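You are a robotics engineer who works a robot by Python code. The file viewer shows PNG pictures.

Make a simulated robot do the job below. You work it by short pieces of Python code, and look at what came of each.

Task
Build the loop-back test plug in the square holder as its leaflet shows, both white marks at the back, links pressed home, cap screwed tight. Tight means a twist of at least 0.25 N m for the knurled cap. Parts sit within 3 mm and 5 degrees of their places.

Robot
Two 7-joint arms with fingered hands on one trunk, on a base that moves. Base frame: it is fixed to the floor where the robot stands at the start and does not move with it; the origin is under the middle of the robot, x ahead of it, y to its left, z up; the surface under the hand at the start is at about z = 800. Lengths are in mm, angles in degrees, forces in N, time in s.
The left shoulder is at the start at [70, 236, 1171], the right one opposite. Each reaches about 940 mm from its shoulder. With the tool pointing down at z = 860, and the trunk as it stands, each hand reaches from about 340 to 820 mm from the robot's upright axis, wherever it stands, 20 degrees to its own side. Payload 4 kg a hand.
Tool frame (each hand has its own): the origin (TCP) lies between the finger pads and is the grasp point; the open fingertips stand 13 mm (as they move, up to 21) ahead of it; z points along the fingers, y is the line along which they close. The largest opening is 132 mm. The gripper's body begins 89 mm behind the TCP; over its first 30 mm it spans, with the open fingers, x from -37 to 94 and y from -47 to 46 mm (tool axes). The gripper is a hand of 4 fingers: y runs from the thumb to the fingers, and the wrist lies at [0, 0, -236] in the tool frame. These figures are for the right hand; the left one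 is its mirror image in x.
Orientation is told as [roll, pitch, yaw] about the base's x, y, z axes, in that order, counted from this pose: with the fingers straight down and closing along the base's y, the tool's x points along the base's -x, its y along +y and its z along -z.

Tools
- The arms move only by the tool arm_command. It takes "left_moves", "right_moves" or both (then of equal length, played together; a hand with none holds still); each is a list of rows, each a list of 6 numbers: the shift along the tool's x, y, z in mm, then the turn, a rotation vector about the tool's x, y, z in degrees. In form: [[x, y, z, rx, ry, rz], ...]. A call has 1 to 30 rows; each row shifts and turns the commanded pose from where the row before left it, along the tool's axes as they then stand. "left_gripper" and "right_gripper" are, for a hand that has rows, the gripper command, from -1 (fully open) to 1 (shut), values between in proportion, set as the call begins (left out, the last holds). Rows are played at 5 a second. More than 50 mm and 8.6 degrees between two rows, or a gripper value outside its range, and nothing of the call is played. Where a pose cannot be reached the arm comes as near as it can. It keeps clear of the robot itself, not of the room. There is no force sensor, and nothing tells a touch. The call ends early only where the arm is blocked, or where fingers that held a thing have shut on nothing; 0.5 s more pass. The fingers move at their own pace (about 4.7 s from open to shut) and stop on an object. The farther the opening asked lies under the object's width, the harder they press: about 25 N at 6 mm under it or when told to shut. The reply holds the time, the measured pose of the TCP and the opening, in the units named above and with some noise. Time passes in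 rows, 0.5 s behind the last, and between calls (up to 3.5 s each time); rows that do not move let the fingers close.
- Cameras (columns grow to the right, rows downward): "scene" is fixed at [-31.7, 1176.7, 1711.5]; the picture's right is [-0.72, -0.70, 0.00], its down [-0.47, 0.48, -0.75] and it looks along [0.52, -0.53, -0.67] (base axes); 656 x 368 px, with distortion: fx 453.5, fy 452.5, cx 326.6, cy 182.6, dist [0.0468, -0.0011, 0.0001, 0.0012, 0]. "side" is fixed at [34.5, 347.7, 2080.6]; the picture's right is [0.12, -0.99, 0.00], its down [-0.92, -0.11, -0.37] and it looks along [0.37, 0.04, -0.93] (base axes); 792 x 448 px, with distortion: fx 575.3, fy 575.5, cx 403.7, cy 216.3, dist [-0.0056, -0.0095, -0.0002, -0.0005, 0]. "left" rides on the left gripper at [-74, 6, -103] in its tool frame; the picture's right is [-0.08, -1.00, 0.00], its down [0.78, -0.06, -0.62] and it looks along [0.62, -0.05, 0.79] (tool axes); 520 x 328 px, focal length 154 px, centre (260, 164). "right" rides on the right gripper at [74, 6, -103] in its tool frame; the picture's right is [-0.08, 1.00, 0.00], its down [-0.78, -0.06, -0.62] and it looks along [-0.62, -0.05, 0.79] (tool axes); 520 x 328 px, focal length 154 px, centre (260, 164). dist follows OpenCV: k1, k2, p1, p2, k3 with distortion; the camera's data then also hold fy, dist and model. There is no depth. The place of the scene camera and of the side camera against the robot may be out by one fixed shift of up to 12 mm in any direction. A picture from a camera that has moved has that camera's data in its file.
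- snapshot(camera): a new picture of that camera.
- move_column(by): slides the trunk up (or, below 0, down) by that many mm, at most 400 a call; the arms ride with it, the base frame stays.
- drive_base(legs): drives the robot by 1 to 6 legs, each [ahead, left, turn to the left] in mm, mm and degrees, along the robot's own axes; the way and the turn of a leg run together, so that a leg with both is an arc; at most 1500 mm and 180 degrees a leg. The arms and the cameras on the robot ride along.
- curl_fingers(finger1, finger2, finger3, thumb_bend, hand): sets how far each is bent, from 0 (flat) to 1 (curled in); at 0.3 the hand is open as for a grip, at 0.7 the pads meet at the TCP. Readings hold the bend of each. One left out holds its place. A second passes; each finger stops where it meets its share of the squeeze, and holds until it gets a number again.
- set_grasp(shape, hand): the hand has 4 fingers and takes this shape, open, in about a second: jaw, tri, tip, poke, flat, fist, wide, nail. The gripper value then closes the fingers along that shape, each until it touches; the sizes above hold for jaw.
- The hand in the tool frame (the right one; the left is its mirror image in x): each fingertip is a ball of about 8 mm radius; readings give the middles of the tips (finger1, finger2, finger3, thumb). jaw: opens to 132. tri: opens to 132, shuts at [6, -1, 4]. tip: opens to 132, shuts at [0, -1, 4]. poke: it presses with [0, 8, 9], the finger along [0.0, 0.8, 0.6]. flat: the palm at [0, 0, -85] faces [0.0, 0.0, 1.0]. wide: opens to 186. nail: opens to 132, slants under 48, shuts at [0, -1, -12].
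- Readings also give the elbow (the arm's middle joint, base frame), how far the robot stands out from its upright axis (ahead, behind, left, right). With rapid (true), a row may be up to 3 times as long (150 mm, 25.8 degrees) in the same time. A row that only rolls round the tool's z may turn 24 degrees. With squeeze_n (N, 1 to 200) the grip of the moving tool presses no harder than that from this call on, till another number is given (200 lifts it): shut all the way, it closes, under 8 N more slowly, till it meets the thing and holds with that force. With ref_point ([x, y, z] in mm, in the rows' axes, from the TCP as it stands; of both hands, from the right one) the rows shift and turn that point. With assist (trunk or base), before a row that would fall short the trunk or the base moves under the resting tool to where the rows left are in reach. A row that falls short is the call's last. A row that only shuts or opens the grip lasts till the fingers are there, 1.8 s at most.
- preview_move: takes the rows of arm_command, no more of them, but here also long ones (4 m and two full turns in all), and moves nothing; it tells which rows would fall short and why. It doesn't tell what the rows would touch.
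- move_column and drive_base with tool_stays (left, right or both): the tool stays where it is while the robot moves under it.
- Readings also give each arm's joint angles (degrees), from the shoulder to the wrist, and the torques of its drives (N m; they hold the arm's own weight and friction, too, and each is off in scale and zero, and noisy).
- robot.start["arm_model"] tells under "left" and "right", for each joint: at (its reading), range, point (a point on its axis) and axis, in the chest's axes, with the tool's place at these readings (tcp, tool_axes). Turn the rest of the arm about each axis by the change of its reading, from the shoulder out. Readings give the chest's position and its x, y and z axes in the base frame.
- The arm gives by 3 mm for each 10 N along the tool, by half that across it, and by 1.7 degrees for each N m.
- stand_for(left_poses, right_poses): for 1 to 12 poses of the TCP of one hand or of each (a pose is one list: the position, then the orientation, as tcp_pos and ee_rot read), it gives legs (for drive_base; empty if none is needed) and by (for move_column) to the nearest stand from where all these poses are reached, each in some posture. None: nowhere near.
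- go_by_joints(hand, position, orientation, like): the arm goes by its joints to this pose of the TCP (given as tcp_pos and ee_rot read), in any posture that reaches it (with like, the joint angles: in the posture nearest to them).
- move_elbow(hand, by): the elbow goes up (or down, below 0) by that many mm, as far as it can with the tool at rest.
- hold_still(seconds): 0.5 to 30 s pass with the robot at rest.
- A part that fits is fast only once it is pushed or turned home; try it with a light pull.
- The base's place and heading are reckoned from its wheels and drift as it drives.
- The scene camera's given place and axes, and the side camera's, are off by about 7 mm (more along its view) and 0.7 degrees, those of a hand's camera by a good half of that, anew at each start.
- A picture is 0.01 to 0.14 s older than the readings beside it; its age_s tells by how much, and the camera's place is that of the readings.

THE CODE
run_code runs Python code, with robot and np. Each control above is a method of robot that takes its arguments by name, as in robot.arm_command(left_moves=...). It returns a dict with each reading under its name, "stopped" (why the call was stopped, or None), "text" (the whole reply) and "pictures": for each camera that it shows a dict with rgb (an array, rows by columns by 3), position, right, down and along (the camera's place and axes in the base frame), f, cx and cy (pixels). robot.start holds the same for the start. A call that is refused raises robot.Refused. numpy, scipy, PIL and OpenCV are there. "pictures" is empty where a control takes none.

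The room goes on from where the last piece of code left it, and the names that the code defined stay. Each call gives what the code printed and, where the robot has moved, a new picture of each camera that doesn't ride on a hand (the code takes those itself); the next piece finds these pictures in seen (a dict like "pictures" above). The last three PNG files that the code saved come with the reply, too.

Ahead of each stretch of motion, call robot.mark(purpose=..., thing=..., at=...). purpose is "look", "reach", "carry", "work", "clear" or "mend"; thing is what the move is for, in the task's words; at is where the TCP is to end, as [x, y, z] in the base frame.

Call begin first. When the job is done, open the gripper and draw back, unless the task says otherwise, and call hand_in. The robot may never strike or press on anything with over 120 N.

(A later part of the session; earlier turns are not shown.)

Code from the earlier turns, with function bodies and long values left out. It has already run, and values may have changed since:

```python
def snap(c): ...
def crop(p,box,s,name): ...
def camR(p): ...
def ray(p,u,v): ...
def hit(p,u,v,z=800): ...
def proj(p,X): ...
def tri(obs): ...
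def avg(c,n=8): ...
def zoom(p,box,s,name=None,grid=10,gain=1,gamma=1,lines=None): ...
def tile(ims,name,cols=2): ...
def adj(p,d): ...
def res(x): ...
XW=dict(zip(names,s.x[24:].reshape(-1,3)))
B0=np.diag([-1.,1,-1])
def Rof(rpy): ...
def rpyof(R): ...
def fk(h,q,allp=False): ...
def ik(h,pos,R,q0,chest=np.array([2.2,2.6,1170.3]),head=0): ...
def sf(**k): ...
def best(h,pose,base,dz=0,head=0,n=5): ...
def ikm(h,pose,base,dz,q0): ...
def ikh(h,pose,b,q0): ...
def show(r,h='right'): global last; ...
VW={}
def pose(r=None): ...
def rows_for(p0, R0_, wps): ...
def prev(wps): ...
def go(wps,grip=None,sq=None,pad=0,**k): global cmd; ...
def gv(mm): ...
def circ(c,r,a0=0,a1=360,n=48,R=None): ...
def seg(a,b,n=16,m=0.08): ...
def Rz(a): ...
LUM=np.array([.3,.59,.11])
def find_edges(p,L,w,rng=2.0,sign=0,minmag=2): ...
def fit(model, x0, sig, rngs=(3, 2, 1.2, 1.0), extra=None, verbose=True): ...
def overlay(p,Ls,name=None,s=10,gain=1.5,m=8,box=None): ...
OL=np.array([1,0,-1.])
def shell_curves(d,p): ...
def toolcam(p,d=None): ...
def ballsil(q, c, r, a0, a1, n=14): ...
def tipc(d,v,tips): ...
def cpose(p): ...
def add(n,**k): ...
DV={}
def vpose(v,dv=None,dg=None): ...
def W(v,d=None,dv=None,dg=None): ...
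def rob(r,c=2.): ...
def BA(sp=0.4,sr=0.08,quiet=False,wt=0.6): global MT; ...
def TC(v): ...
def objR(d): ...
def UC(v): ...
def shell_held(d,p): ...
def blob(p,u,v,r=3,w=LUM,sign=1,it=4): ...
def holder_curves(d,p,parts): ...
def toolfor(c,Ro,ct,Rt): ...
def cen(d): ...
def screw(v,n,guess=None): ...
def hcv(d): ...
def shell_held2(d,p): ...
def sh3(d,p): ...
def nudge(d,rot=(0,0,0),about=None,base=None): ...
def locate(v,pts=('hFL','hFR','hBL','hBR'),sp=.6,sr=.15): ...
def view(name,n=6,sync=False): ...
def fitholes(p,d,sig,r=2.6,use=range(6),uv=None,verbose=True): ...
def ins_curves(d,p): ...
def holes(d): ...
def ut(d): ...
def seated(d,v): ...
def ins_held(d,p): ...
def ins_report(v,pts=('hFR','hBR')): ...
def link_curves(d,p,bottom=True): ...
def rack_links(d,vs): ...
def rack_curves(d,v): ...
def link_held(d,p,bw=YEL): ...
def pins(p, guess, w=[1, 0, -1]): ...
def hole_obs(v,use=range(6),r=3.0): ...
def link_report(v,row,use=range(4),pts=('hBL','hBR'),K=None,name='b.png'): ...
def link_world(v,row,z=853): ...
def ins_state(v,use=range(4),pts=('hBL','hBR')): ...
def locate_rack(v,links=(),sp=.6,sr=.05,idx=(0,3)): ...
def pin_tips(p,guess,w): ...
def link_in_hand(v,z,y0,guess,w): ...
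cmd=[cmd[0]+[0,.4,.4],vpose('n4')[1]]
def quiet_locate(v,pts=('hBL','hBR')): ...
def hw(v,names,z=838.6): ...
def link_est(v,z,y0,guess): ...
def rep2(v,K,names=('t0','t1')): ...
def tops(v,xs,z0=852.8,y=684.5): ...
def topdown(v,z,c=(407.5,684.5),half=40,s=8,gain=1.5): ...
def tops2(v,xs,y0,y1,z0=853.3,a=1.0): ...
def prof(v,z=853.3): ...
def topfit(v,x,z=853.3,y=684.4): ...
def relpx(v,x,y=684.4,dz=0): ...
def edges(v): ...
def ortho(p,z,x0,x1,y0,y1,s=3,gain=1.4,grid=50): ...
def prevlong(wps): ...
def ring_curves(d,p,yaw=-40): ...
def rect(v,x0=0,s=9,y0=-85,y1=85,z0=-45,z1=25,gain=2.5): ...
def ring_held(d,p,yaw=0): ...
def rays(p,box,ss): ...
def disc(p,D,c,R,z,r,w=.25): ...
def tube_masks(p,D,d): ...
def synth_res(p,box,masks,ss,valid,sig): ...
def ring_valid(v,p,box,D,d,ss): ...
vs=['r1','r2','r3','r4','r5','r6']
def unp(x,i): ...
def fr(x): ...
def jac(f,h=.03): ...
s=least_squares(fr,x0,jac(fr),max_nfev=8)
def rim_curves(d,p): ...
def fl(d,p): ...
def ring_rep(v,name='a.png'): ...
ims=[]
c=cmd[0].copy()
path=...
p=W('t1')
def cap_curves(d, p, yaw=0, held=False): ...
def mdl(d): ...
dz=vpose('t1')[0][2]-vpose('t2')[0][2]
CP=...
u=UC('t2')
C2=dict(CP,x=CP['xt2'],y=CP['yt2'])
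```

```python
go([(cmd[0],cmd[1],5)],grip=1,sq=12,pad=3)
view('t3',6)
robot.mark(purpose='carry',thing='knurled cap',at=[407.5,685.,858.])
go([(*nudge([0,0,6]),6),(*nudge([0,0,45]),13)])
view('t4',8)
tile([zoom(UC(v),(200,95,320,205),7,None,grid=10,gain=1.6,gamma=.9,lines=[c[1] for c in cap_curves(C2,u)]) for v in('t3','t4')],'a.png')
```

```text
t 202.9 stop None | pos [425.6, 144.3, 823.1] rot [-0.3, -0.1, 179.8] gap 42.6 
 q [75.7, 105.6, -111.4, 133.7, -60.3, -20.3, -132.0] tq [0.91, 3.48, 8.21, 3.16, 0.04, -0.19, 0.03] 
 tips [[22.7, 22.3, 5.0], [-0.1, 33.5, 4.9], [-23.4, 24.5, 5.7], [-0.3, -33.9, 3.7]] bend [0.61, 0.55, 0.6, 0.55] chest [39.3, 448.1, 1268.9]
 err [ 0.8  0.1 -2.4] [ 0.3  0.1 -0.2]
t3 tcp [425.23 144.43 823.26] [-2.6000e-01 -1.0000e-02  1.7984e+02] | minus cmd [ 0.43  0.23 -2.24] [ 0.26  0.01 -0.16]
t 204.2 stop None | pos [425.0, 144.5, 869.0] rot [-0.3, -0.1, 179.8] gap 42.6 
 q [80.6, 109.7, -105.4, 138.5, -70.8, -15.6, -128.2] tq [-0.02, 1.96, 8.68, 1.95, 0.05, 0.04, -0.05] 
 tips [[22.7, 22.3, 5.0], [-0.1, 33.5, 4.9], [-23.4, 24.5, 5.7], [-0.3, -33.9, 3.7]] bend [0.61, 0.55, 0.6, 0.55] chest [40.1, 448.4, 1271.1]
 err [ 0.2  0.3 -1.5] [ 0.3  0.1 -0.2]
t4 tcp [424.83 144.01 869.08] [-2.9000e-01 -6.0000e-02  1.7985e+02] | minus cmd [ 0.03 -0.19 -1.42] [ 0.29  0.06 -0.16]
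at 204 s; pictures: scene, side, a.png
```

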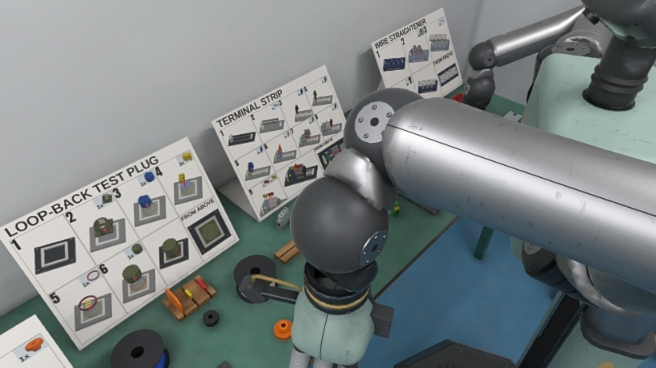

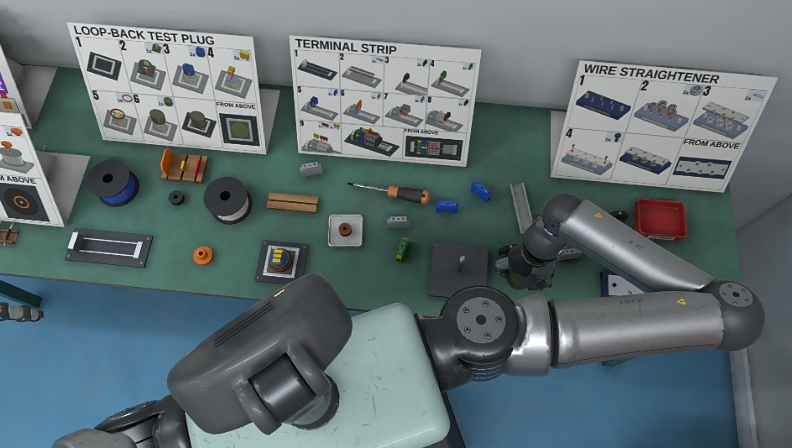

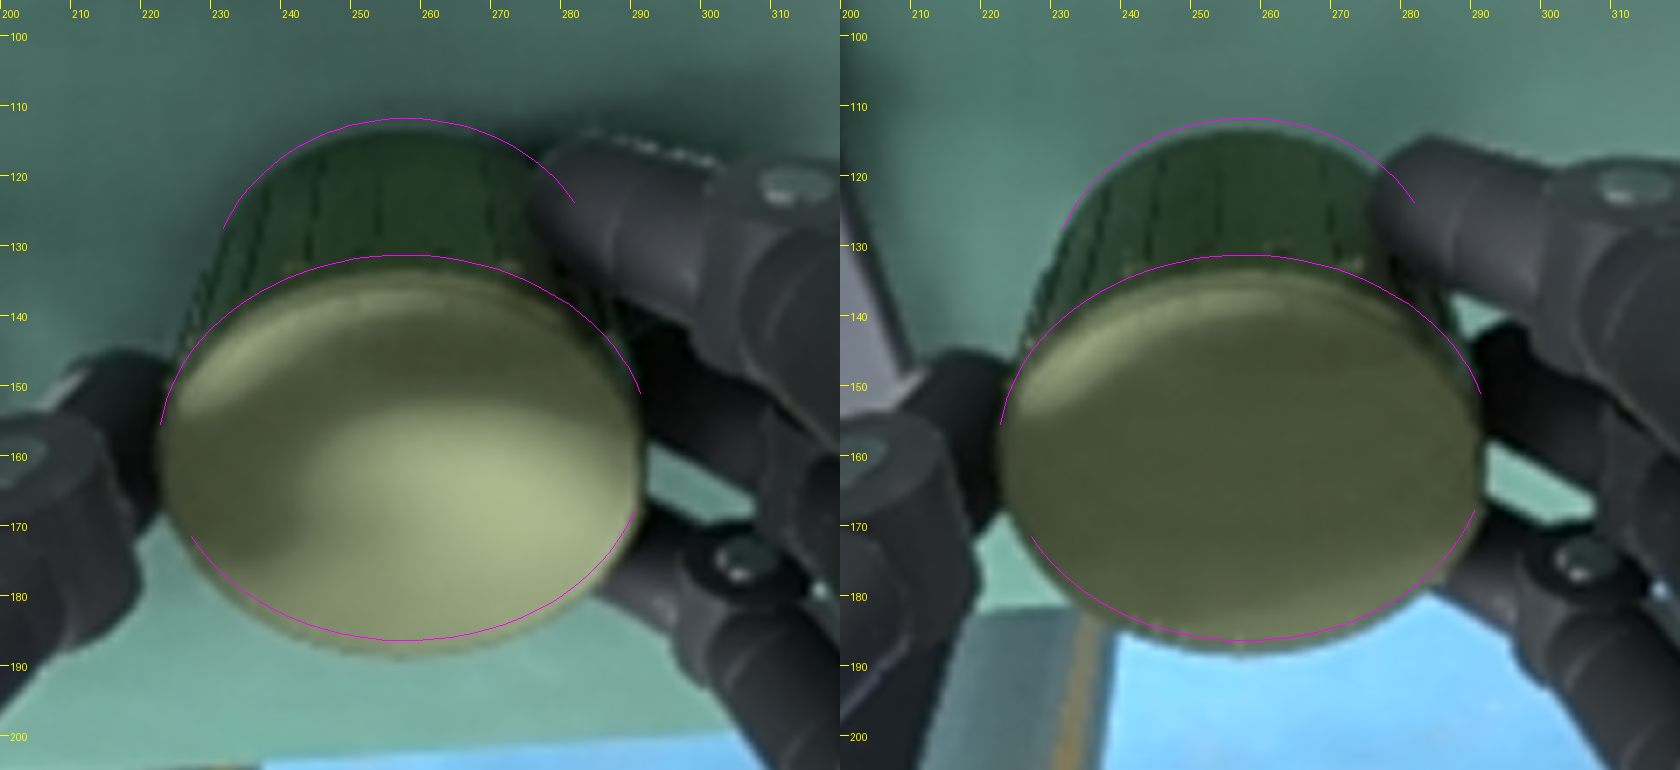

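```python
def torus_sil(p,c,R,rc,rho,a0,a1,n=50):
    a=np.radians(np.linspace(a0,a1,n)); e=np.stack([np.cos(a),np.sin(a),0*a],1); o=R.T@(p['position']-c); P_=rc*e
    w=P_-o; wr=(w*e).sum(1); wz=w[:,2]; nr,nz=-wz,wr; k=np.hypot(nr,nz); nr,nz=nr/k,nz/k
    return (P_+rho*(nr[:,None]*e+nz[:,None]*np.array([0,0,1.])))@R.T+c
def cap2(d,p,rng_b,rng_t,R=None,side=()):
    c=cen(d); R=objR(dict(d,a=0)) if R is None else R
    o=[(p,circ(c,d['r']+d['bb'],*rng_b,40,R),LUM,0)]+[(p,torus_sil(p,c+R@[0,0,d['H']-d['rho']],R,d['r']-d['rho'],d['rho'],*rt),LUM,0) for rt in rng_t]
    oo=R.T@(p['position']-c); a=np.arctan2(oo[1],oo[0]); rr=d['r']+d['bs']; b=np.arccos(rr/np.hypot(*oo[:2]))
    for s_,z0,z1 in side:
        e=np.array([np.cos(a+s_*b),np.sin(a+s_*b),0])*rr; o.append((p,seg(c+R@(e+[0,0,z0]),c+R@(e+[0,0,z1]),20,0),LUM,0))
    return o
# put r1..r4 into one frame by the ring lying on the bench
ringW=np.array([439.0,31.2,804.3])
for i,v in enumerate(vs[:4]):
    DV.pop(v,None); t,R=vpose(v); DV[v]=np.r_[ringW-(t+R@B0@s.x[5+5*i:8+5*i]),0,0,0]; print(v,DV[v][:3].round(2))
def mdl(d):
    o=[]
    for v in('r1','r2','r3','r4'): o+=cap2(d,W(v),(215,290),[(325,420)],side=[(1,6,28)])
    return o
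CR=fit(mdl,dict(x=425,y=143.6,z=800.2,H=36,r=27,rho=1.5,bb=0,bs=.3),dict(x=2,y=2,z=1,H=2,r=1,bs=.5),rngs=(3,2,1.2,1))
tile([zoom(W(v),(290,0,520,110),5,None,gain=1.8,gamma=.85,grid=20,lines=[c[1] for c in cap2(CR,W(v),(215,290),[(325,420)],side=[(1,6,28)])]) for v in('r1','r4')],'a.png',cols=1)
for v,z in(('t1',-71),('t2',-24.5)):
    u=UC(v); d=fit(lambda d:cap2(d,u,(122,238),[(-80,80)],side=[(1,6,28),(-1,6,28)]),dict(CR,x=-1,y=0,z=z,tx=0,ty=0),dict(x=3,y=3,z=3,tx=3,ty=3),rngs=(3,2,1.2,1))
for v in('t3','t4'):
    u=UC(v); CH=fit(lambda d:cap2(d,u,(140,238),[(-55,38)],side=[(1,6,22)]),dict(CR,x=1,y=0,z=-24.5,tx=0,ty=0),dict(x=3,y=3,z=3,tx=3,ty=3),rngs=(3,2,1.2,1))
zoom(u,(200,95,320,205),9,'b.png',grid=10,gain=1.6,gamma=.9,lines=[c[1] for c in cap2(CH,u,(140,238),[(-55,38)],side=[(1,6,22)])])
```

```text
r1 [ 0.35 -0.16  0.43]
r2 [-0.36 -1.09 -0.03]
r3 [-0.44 -0.01 -0.09]
r4 [0.25 1.15 0.16]
x=424.42±0.07 y=143.24±0.06 z=801.18±0.28 H=35.79±0.28 r=26.81±0.07 bs=-0.17±0.04
  curves: [(35, 0.1), (44, 0.19), (19, 0.18), (39, 0.29), (41, 0.1), (19, 0.13), (36, 0.15), (33, 0.1), (20, 0.13), (35, 0.61), (27, 0.21), (18, 0.1)]
x=0.11±0.11 y=-0.47±0.10 z=-73.81±0.26 tx=2.82±0.34 ty=2.71±0.74
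  curves: [(40, 0.14), (48, 0.17), (12, 0.09), (15, 0.21)]
x=-0.22±0.08 y=0.14±0.10 z=-23.54±0.13 tx=-0.18±0.28 ty=-8.50±0.38
  curves: [(36, 0.14), (47, 0.18), (19, 0.38), (19, 0.44)]
x=0.18±0.09 y=-0.03±0.13 z=-21.54±0.27 tx=0.73±0.73 ty=-7.75±1.00
  curves: [(40, 0.18), (50, 0.19), (17, 0.28)]
x=0.43±0.07 y=-0.25±0.10 z=-21.93±0.23 tx=-0.42±0.56 ty=-8.37±0.81
  curves: [(40, 0.1), (50, 0.1), (20, 0.18)]
at 204 s; pictures: a.png, b.png
```

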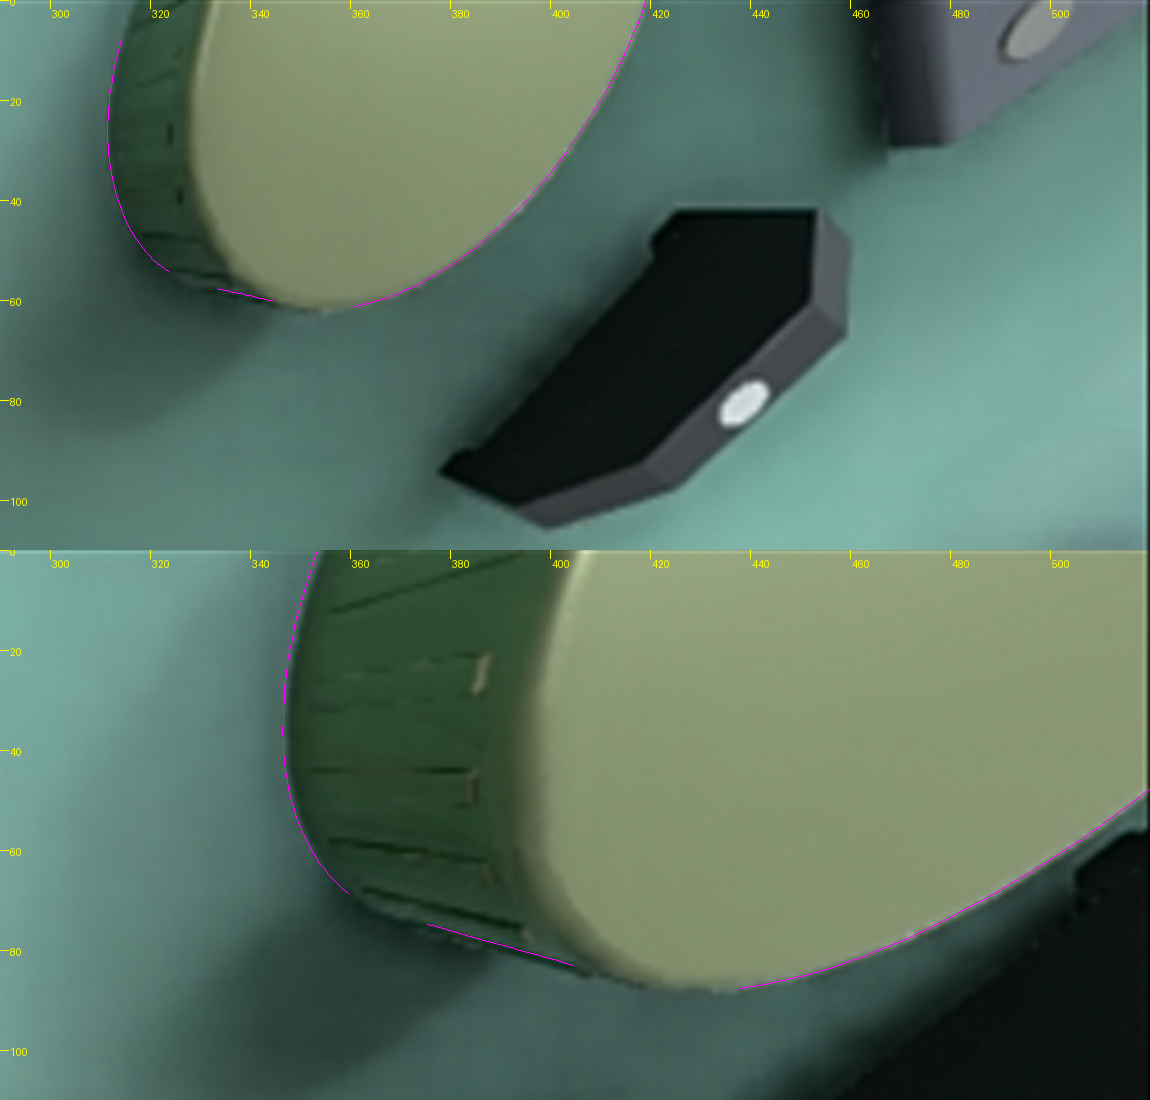

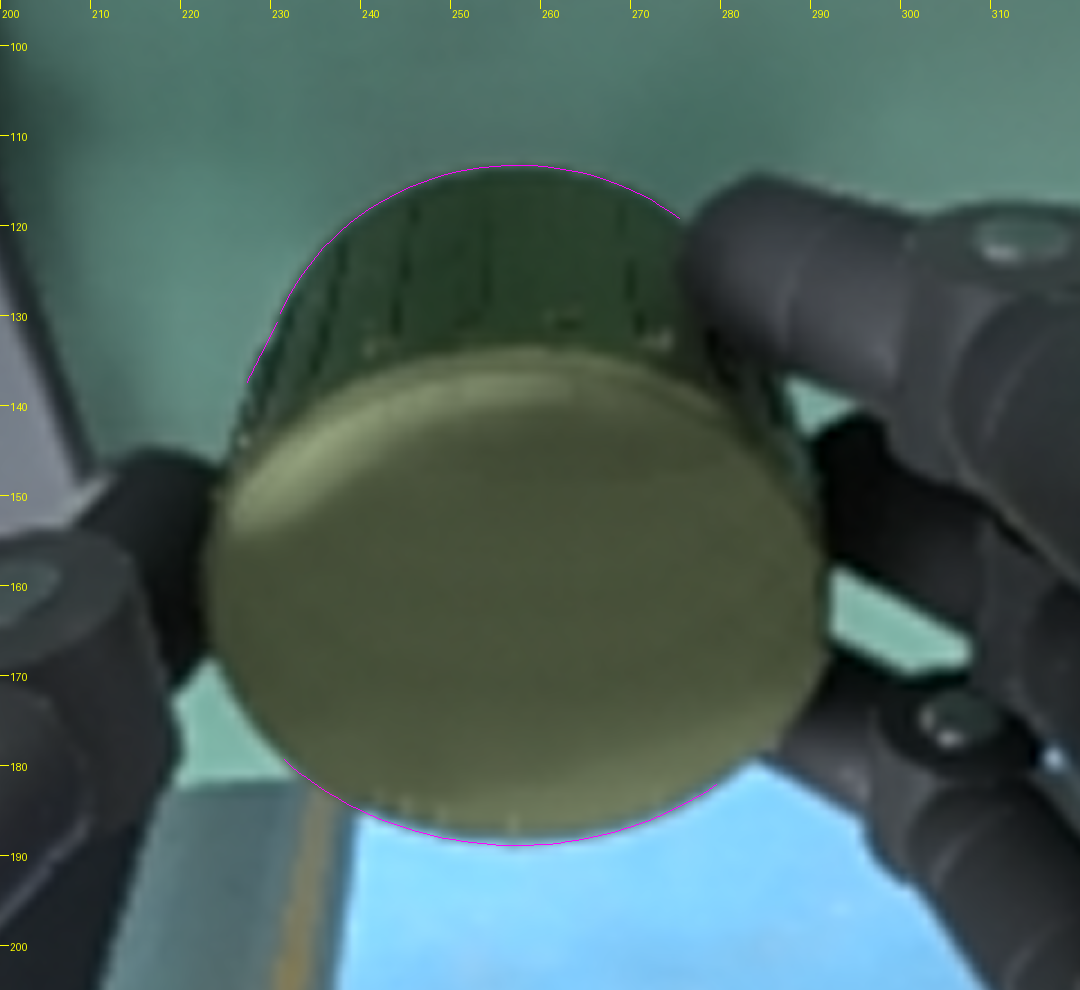

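```python
def cap3(d,p,held=True):
    c=cen(d);R=objR(dict(d,a=0))
    return cap2(d,p,(140,238),[(-55,38)],side=[(1,6,22)])+[(p,circ(c+R@[0,0,d['H']-1],d['rn'],130,245,40,R),LUM,0)]+([] if held else cap2(d,p,(122,140),[(38,85),(-85,-55)],side=[(-1,6,28)]))
for zf in(-23.5,-24.5,-25.5):
    def mdl(d):
        return sum([cap3(dict(d,x=d['x'+v],y=d['y'+v],z=zf-(0 if v=='t2' else d['dz']),tx=.25,ty=.08),UC(v),False) for v in('t1','t2')],[])
    C0=fit(mdl,dict(CR,xt1=0,yt1=-.6,xt2=-1,yt2=0,dz=47,rn=26.6),dict(xt1=2,yt1=2,xt2=2,yt2=2,dz=.5,H=2,r=1,rn=1,bs=.5),rngs=(2.5,1.5,1,.8))
    for v in('t2','t3','t4'):
        u=UC(v); d=fit(lambda d:cap3(d,u),dict(C0,x=C0['xt2']+(v!='t2')*1.5,y=0,z=zf,tx=.25,ty=.08),dict(x=3,y=3,z=1,tx=1,ty=.7),rngs=(2.5,1.5,1,.8),verbose=False); print('   ',v,[round(float(d[k]),2) for k in('x','y','z','tx','ty')])
    if zf==-24.5: CH=d
```

```text
H=37.87±0.24 r=25.23±0.10 bs=1.41±0.07 xt1=-2.80±0.17 yt1=-0.71±0.04 xt2=-3.06±0.14 yt2=0.22±0.03 dz=44.94±0.21 rn=25.89±0.05
  curves: [(40, 0.22), (45, 0.37), (12, 0.12), (30, 0.29), (40, 0.37), (50, 0.11), (50, 0.21), (18, 0.42), (37, 0.12), (46, 0.33), (20, 0.28), (31, 0.28), (26, 0.3), (50, 0.38), (50, 0.08), (18, 0.33)]
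    t2 [-3.2, 0.46, -22.83, -0.04, -0.21]
    t3 [-2.73, -0.06, -20.77, -0.64, -0.34]
    t4 [-2.36, -0.13, -21.58, -0.89, -0.3]
H=38.18±0.24 r=25.43±0.10 bs=1.43±0.07 xt1=-2.24±0.17 yt1=-0.76±0.04 xt2=-2.50±0.14 yt2=0.17±0.03 dz=45.29±0.22 rn=26.08±0.05
  curves: [(40, 0.22), (45, 0.37), (12, 0.12), (30, 0.29), (40, 0.37), (50, 0.11), (50, 0.21), (18, 0.37), (37, 0.12), (46, 0.34), (20, 0.28), (31, 0.27), (26, 0.29), (50, 0.37), (50, 0.07), (18, 0.32)]
    t2 [-2.63, 0.41, -23.83, -0.05, -0.22]
    t3 [-2.18, -0.11, -21.75, -0.64, -0.34]
    t4 [-1.81, -0.2, -22.56, -0.95, -0.29]
H=38.46±0.25 r=25.63±0.10 bs=1.44±0.07 xt1=-1.67±0.18 yt1=-0.83±0.04 xt2=-1.93±0.14 yt2=0.12±0.03 dz=45.66±0.22 rn=26.29±0.05
  curves: [(40, 0.22), (45, 0.36), (11, 0.22), (30, 0.3), (40, 0.37), (50, 0.1), (50, 0.21), (17, 0.38), (37, 0.12), (46, 0.33), (20, 0.22), (31, 0.27), (26, 0.29), (50, 0.38), (50, 0.07), (18, 0.33)]
    t2 [-2.07, 0.36, -24.82, -0.04, -0.22]
    t3 [-1.61, -0.16, -22.73, -0.61, -0.34]
    t4 [-1.25, -0.26, -23.54, -0.97, -0.28]
at 204 s; pictures: none, as the robot has not moved
```

```python
def mdl(d):
    o=sum([cap3(dict(d,x=d['x'+v],y=d['y'+v],z=d['z2']-(0 if v=='t2' else d['dz']),tx=.25,ty=.08),UC(v),False) for v in('t1','t2')],[])
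    for v in('r1','r2','r3'): o+=cap2(d,W(v),(215,290),[(325,420)],side=[(1,6,28)])
    return o
C0=fit(mdl,dict(CR,xt1=0,yt1=-.6,xt2=-1,yt2=0,dz=47,z2=-24.2,rn=26.6,rho=2.5,bs=0,r=26.9),dict(x=2,y=2,z=1,z2=.7,xt1=2,yt1=2,xt2=2,yt2=2,dz=.5,H=2,r=1,rn=1,bs=.5,bb=.5,rho=1),rngs=(2.5,1.5,1,.8))
for v in('t2','t3','t4'):
    for sz in(1,.2):
        u=UC(v); d=fit(lambda d:cap3(d,u),dict(C0,x=C0['xt2']+(v!='t2')*1.5,y=0,z=C0['z2']+(v!='t2')*.5,tx=.25,ty=.08),dict(x=3,y=3,z=sz,tx=1,ty=.7),rngs=(2.5,1.5,1,.8),verbose=False); print('   ',v,sz,[round(float(d[k]),2) for k in('x','y','z','tx','ty')])
        if sz==1: CH=d
tile([zoom(UC('t2'),(210,100,310,200),8,None,grid=10,gain=1.6,gamma=.9,lines=[c[1] for c in cap3(dict(C0,x=C0['xt2'],y=C0['yt2'],z=C0['z2'],tx=.25,ty=.08),u,False)]),zoom(u,(210,100,310,200),8,None,grid=10,gain=1.6,gamma=.9,lines=[c[1] for c in cap3(CH,u)])],'a.png')
```

```text
x=424.88±0.06 y=143.50±0.07 z=799.96±0.25 H=35.98±0.31 r=25.94±0.10 rho=-0.89±0.49 bb=0.94±0.10 bs=0.68±0.09 xt1=0.23±0.12 yt1=-1.04±0.03 xt2=-0.08±0.11 yt2=-0.20±0.03 dz=46.71±0.16 z2=-26.58±0.22 rn=26.51±0.11
  curves: [(40, 0.22), (46, 0.4), (14, 0.28), (33, 0.27), (40, 0.21), (50, 0.08), (50, 0.12), (9, 0.22), (35, 0.2), (39, 0.42), (11, 0.69), (34, 0.25), (27, 0.29), (50, 0.16), (50, 0.05), (8, 0.25), (34, 0.11), (46, 0.16), (20, 0.25), (39, 0.09), (44, 0.11), (20, 0.14), (36, 0.16), (33, 0.11), (20, 0.13)]
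    t2 1 [-0.54, 0.5, -25.42, 0.23, 0.02]
    t2 0.2 [-0.51, 0.49, -25.46, 0.24, 0.01]
    t3 1 [-0.09, 0.09, -23.27, -0.33, -0.02]
    t3 0.2 [-0.06, 0.08, -23.31, -0.34, -0.03]
    t4 1 [0.34, -0.2, -24.17, -0.63, -0.05]
    t4 0.2 [0.38, -0.21, -24.22, -0.64, -0.06]
at 204 s; pictures: a.png
```

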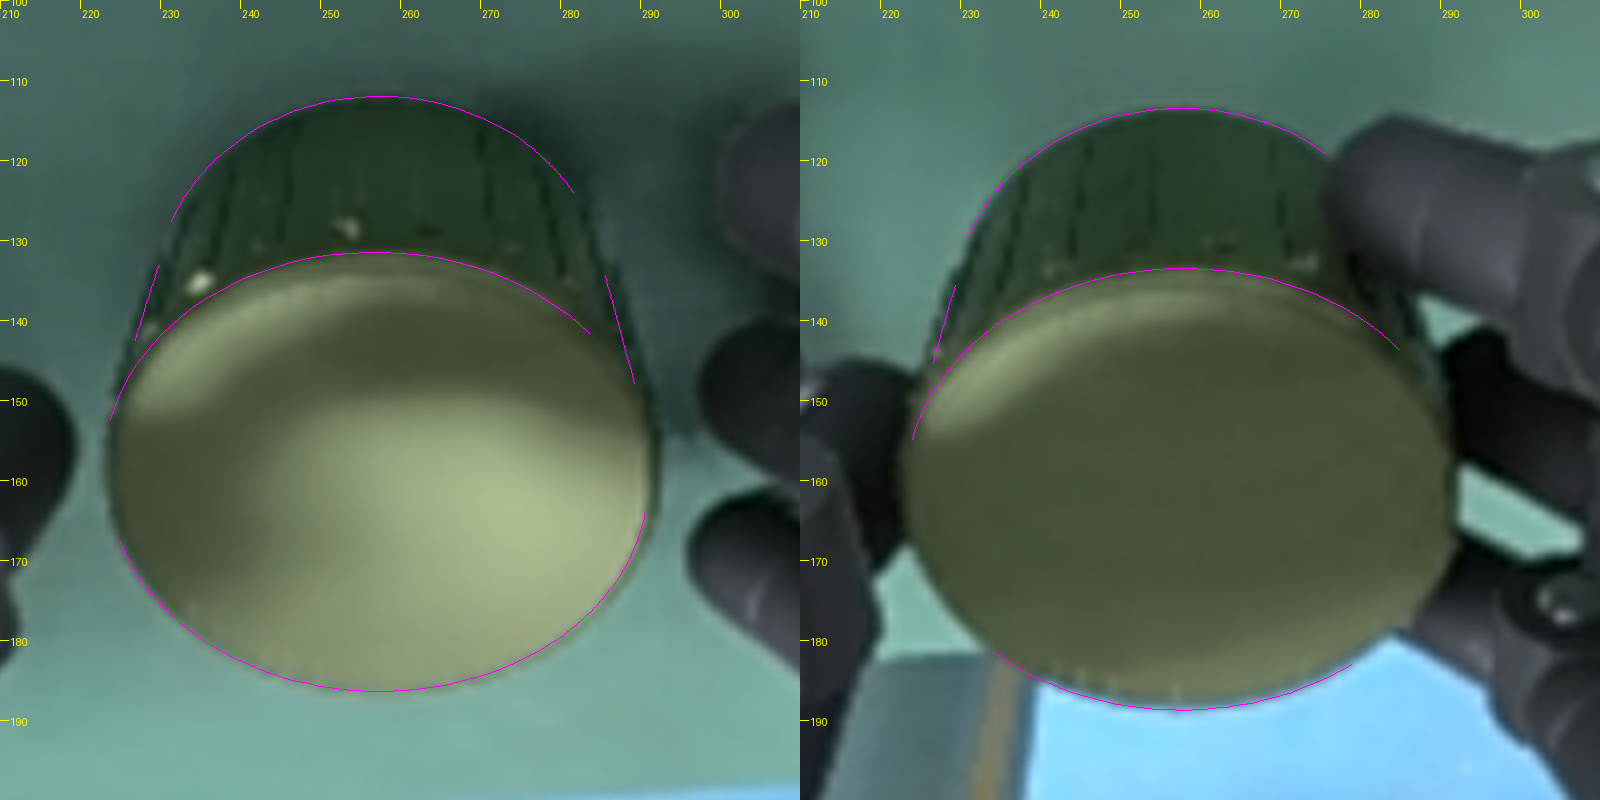

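```python
cb_=np.array([0.2,-0.15,-24.0]); CH=dict(CH,x=.25,y=-.2,z=-24.05); SHC=np.array([407.55,685.1,836.2])
def cap_pose(yaw,z,off=(0,0),roll=.4):
    R=Rof([roll,0,yaw]); return np.array([SHC[0]+off[0],SHC[1]+off[1],z])-R@B0@cb_,R
p=W('s8'); B=fit(lambda d:[(p,circ(cen(d),d['ro'],215,325,40),LUM,0),(p,circ(cen(d),d['ro'],82,100,6),LUM,0)],dict(x=407.4,y=685,z=836.2,ro=23.2),dict(x=2,y=2,ro=.15),rngs=(1.5,1,.8))
tt,Rc=cap_pose(280,846.5)
path=[((440,146,892),[0,0,182],16),((505,162,912),[0,0,190],30),((580,290,928),[0,0,215],40),((515,490,928),[0,0,247],44),((432,650,912),[0,0,275],38),(tt+[4,-6,28],Rc,18),(tt+[0,0,16],Rc,8),(tt,Rc,6)]
prev(path); go(path)
view('u1',8); quiet_locate('u1',pts=('hFL','hBL'))
print([l for l in last['text'].split('\n') if 'allow' in l])
p=W('u1'); t,R=vpose('u1'); print('cap bottom - rim',(t+R@B0@cb_-SHC).round(2))
zoom(p,(180,65,340,200),8,'a.png',grid=10,gain=1.7,gamma=.85,lines=[XW[n][None] for n in('hFL','hFR','hBL','hBR')])
```

```text
x=408.08±0.09 y=684.70±0.09 ro=23.15±0.07
  curves: [(40, 0.05), (6, 0.08)]
27 rows: every row is in reach
right fingertips at the last pose, as now bent (base frame): [[426.0, 712.0, 866.0], [440.0, 691.0, 866.0], [435.0, 667.0, 866.0], [374.0, 679.0, 866.0]]
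t 210.8 stop None | pos [406.8, 685.1, 870.1] rot [0.5, 0.0, -80.0] gap 42.6 
 q [96.5, 0.5, -113.3, 97.5, -66.2, 2.9, -157.6] tq [12.6, 1.6, 11.12, -1.25, 0.1, -0.03, -0.03] 
 tips [[22.7, 22.3, 5.0], [-0.1, 33.5, 4.9], [-23.4, 24.5, 5.7], [-0.3, -33.9, 3.7]] bend [0.61, 0.55, 0.61, 0.55] chest [39.4, 451.4, 1270.8]
 err [-0.7 -0.2 -0.4] [ 0.02 -0.1   0.  ]
u1 tcp [406.65 684.7  870.22] [ 4.700e-01  1.000e-02 -7.996e+01] | minus cmd [-0.84 -0.6  -0.28] [ 0.02 -0.06  0.04]
u1 tool [407.19 684.95 870.8 ] [ 4.700e-01  1.000e-02 -7.996e+01] minus cmd [-0.31 -0.34  0.3 ] dv [ 0.54  0.25  0.58  0.01 -0.    0.  ]
["right joints allow a turn about the tool's z of: [330.0, -30.0]"]
cap bottom - rim [-0.28 -0.33 10.6 ]
at 211 s; pictures: scene, side, a.png
```

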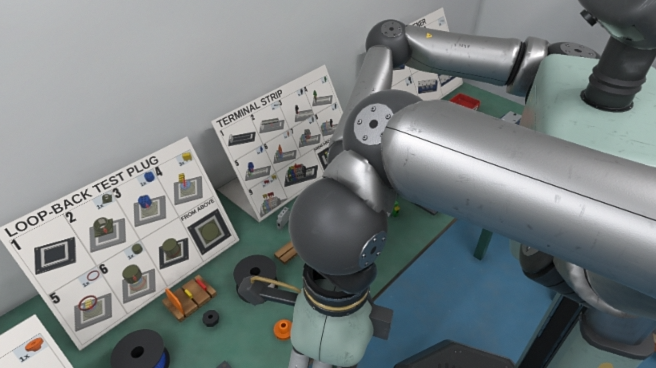

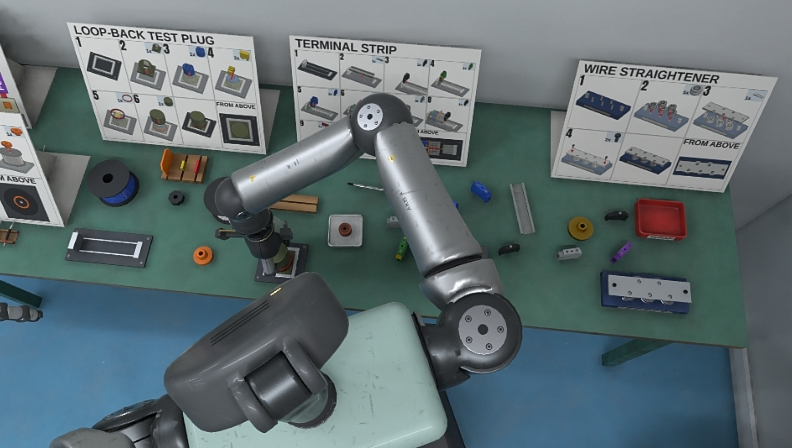

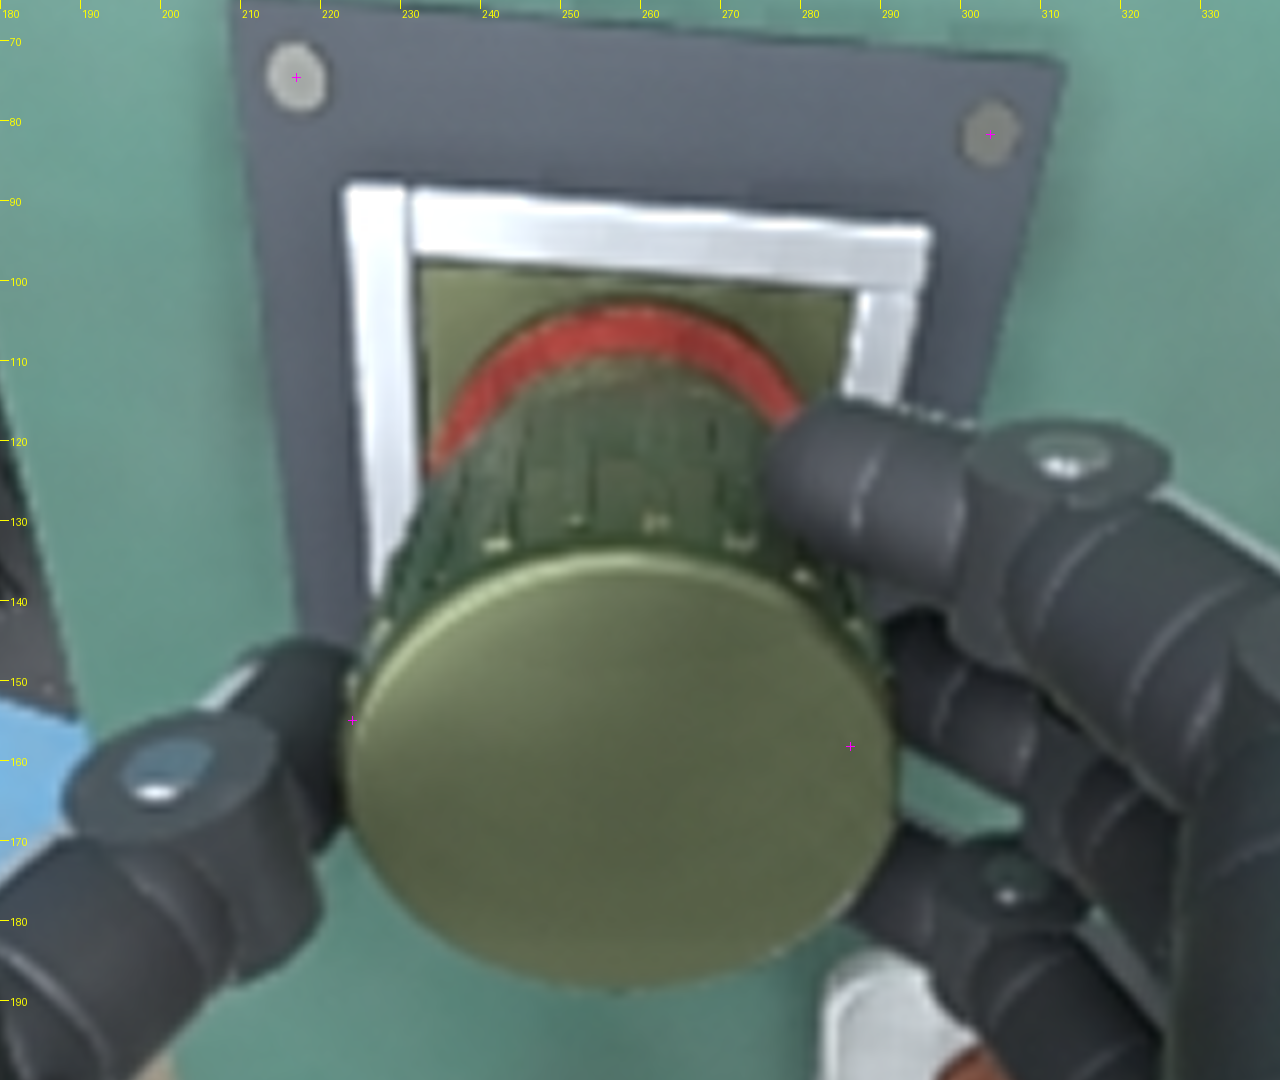

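```python
SHC=np.array([408.0,684.8,836.2])
def near_screws(v):
    p=W(v); d={n:np.hypot(*(XW[n]-p['position'])[:2]) for n in('hFL','hFR','hBL','hBR')}; ok=[]
    for n in sorted(d,key=d.get):
        u,w=proj(p,XW[n][None])[0]
        if w<106 or (u<218 and w<138): ok.append(n)
    return tuple(ok)
def cap_rep(v,img=True):
    ns=near_screws(v); t,R=quiet_locate(v,pts=ns); u=UC(v)
    d=fit(lambda d:cap3(d,u)[1:2],CH,dict(x=2,y=2),rngs=(2.5,1.5,1,.8),verbose=False)
    print(ns,'cap bottom - rim',(t+R@B0@cb_-SHC).round(2),'| top shift in hand',round(d['x']-CH['x'],2),round(d['y']-CH['y'],2))
    if img: zoom(u,(185,70,335,200),7,'a.png',grid=10,gain=1.7,gamma=.85,lines=[c[1] for c in cap3(CH,u)[:2]])
go([(*nudge([0.55,0,-8.8]),2.2)])
view('u2',8); cap_rep('u2')
```

```text
t 212.1 stop None | pos [408.1, 683.9, 862.1] rot [0.4, 0.0, -80.0] gap 42.6 
 q [95.7, 0.3, -114.1, 96.8, -65.6, 2.3, -158.2] tq [12.87, 0.31, 11.74, -1.6, 0.08, -0.12, -0.08] 
 tips [[22.7, 22.3, 5.0], [-0.1, 33.5, 4.9], [-23.4, 24.5, 5.7], [-0.3, -33.9, 3.7]] bend [0.61, 0.55, 0.61, 0.55] chest [39.4, 451.4, 1270.8]
 err [ 0.1 -1.4  0.4] [-0.  0.  0.]
u2 tcp [408.38 684.43 862.69] [ 4.600e-01 -1.000e-02 -7.996e+01] | minus cmd [ 0.33 -0.87  0.99] [-0.   -0.06  0.04]
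u2 tool [408.28 684.49 862.56] [ 4.600e-01 -1.000e-02 -7.996e+01] minus cmd [ 0.23 -0.8   0.86] dv [-0.1   0.07 -0.13 -0.    0.   -0.  ]
('hFL', 'hBL') cap bottom - rim [ 0.36 -0.5   2.36] | top shift in hand -0.38 -0.56
at 212 s; pictures: scene, side, a.png
```

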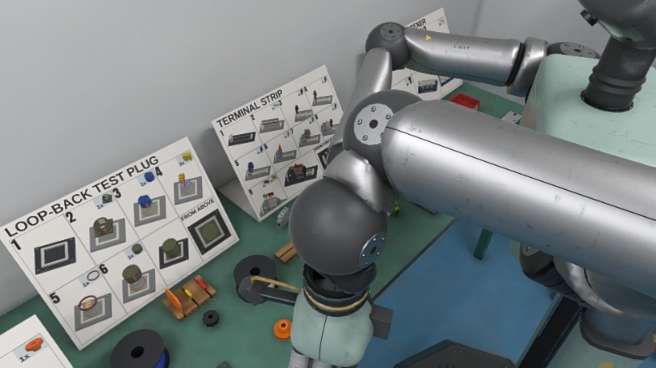

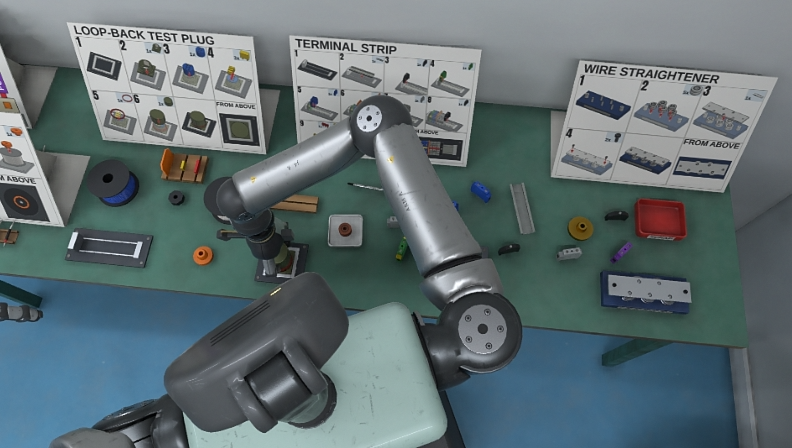

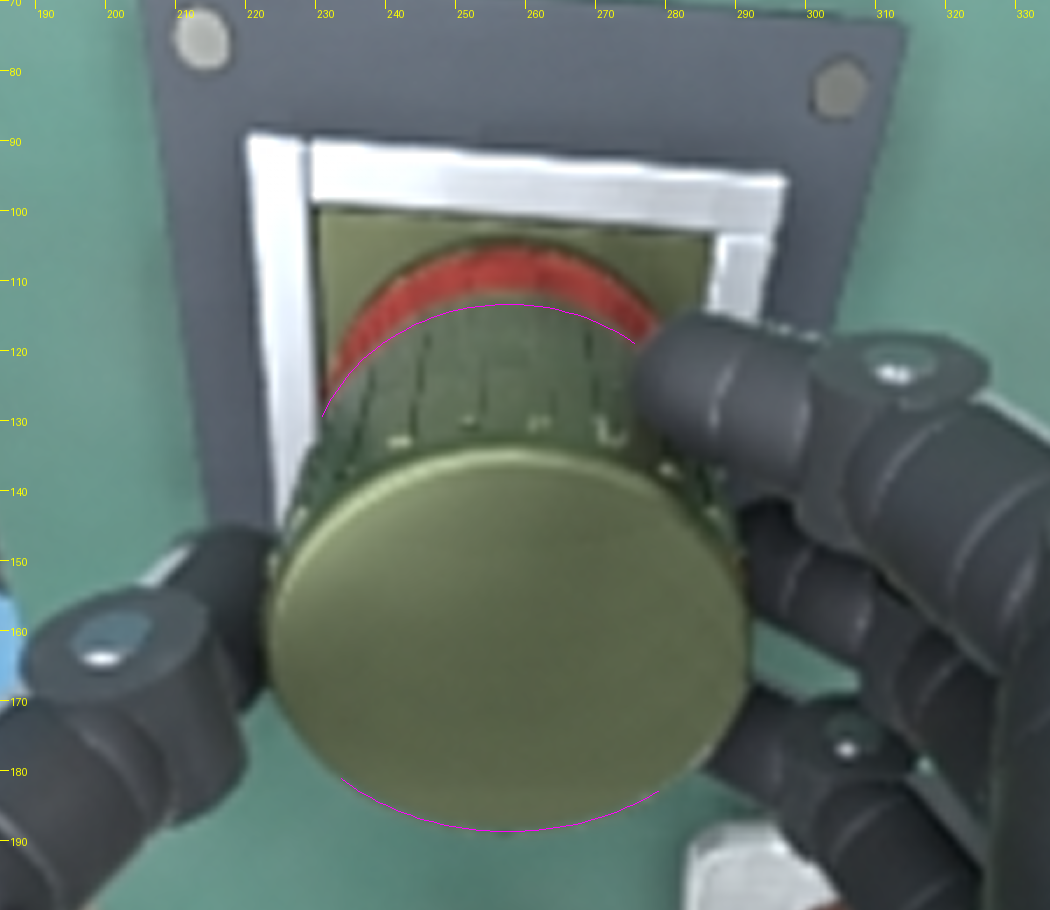

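```python
go([(*nudge([-0.05,0.25,-6]),1.5)])
view('u3',8); cap_rep('u3')
```

```text
t 213.4 stop None | pos [408.7, 684.9, 855.2] rot [0.4, -0.1, -80.0] gap 42.6 
 q [95.0, 0.0, -114.6, 96.0, -65.1, 1.9, -158.6] tq [12.98, 0.76, 11.27, -1.02, 0.09, -0.16, -0.08] 
 tips [[22.7, 22.3, 5.0], [-0.1, 33.5, 4.9], [-23.4, 24.5, 5.7], [-0.3, -33.9, 3.7]] bend [0.61, 0.55, 0.61, 0.55] chest [39.3, 451.4, 1270.8]
 err [ 0.7 -0.6 -0.5] [-0.1  -0.02  0.  ]
u3 tcp [408.43 685.14 855.02] [  0.39  -0.12 -80.  ] | minus cmd [ 0.43 -0.4  -0.68] [-0.12 -0.01  0.  ]
u3 tool [408.21 685.58 855.79] [  0.39  -0.11 -80.01] minus cmd [0.22 0.04 0.09] dv [-0.21  0.44  0.77  0.01 -0.   -0.01]
('hFL', 'hBL') cap bottom - rim [ 0.27  0.54 -4.41] | top shift in hand -0.24 -0.51
at 213 s; pictures: scene, side, a.png
```

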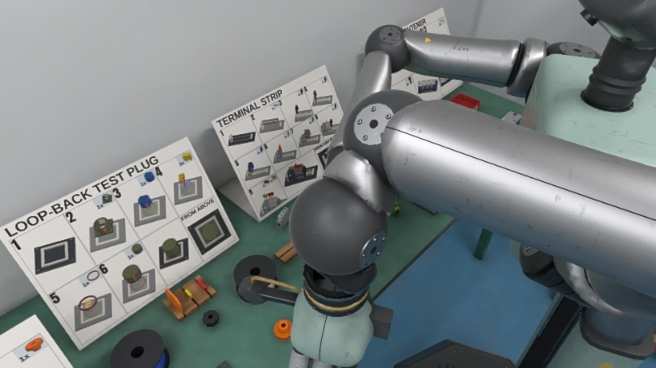

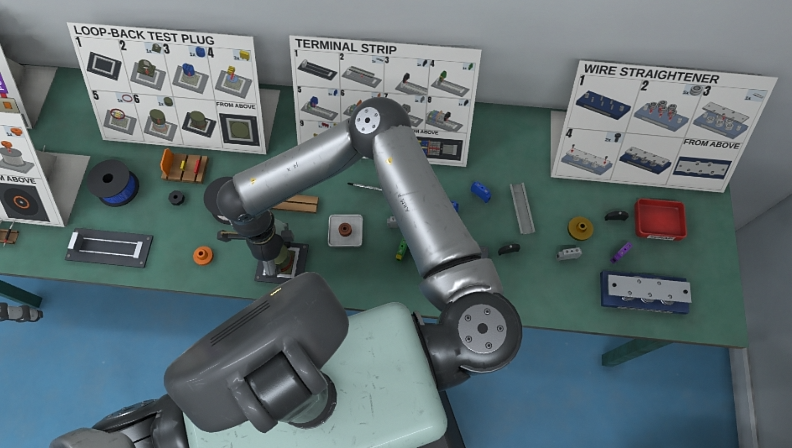

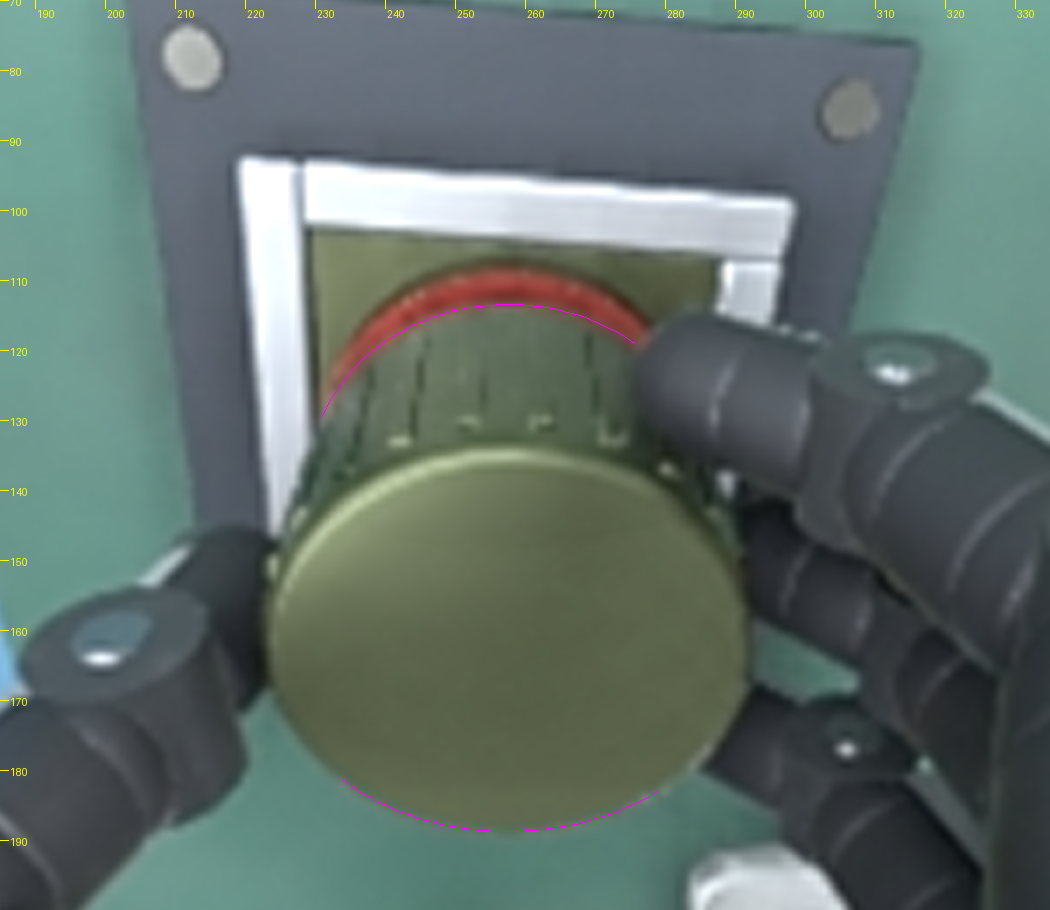

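```python
go([(*nudge([0,-0.25,-4.5]),1.5)])
view('u4',8); cap_rep('u4')
```

```text
t 214.5 stop None | pos [409.5, 686.0, 854.1] rot [0.4, 0.0, -80.0] gap 42.5 
 q [94.8, 0.0, -114.8, 95.8, -65.0, 1.7, -158.7] tq [11.41, 0.91, 9.0, -0.43, 0.1, -0.38, 0.02] 
 tips [[22.7, 22.3, 5.0], [0.1, 31.6, 4.0], [-23.4, 24.5, 5.7], [-0.3, -33.9, 3.7]] bend [0.61, 0.55, 0.61, 0.55] chest [39.0, 451.0, 1270.9]
 err [1.5 0.7 2.9] [-0.  0.  0.]
u4 tcp [408.88 685.85 853.71] [ 4.600e-01  1.000e-02 -8.004e+01] | minus cmd [0.88 0.56 2.51] [ 0.02 -0.06 -0.04]
u4 tool [408.22 685.34 854.07] [ 4.600e-01  1.000e-02 -8.003e+01] minus cmd [0.22 0.04 2.87] dv [-0.66 -0.51  0.35 -0.    0.01  0.01]
('hFL', 'hBL') cap bottom - rim [ 0.29  0.35 -6.13] | top shift in hand 0.12 -0.39
at 215 s; pictures: scene, side, a.png
```

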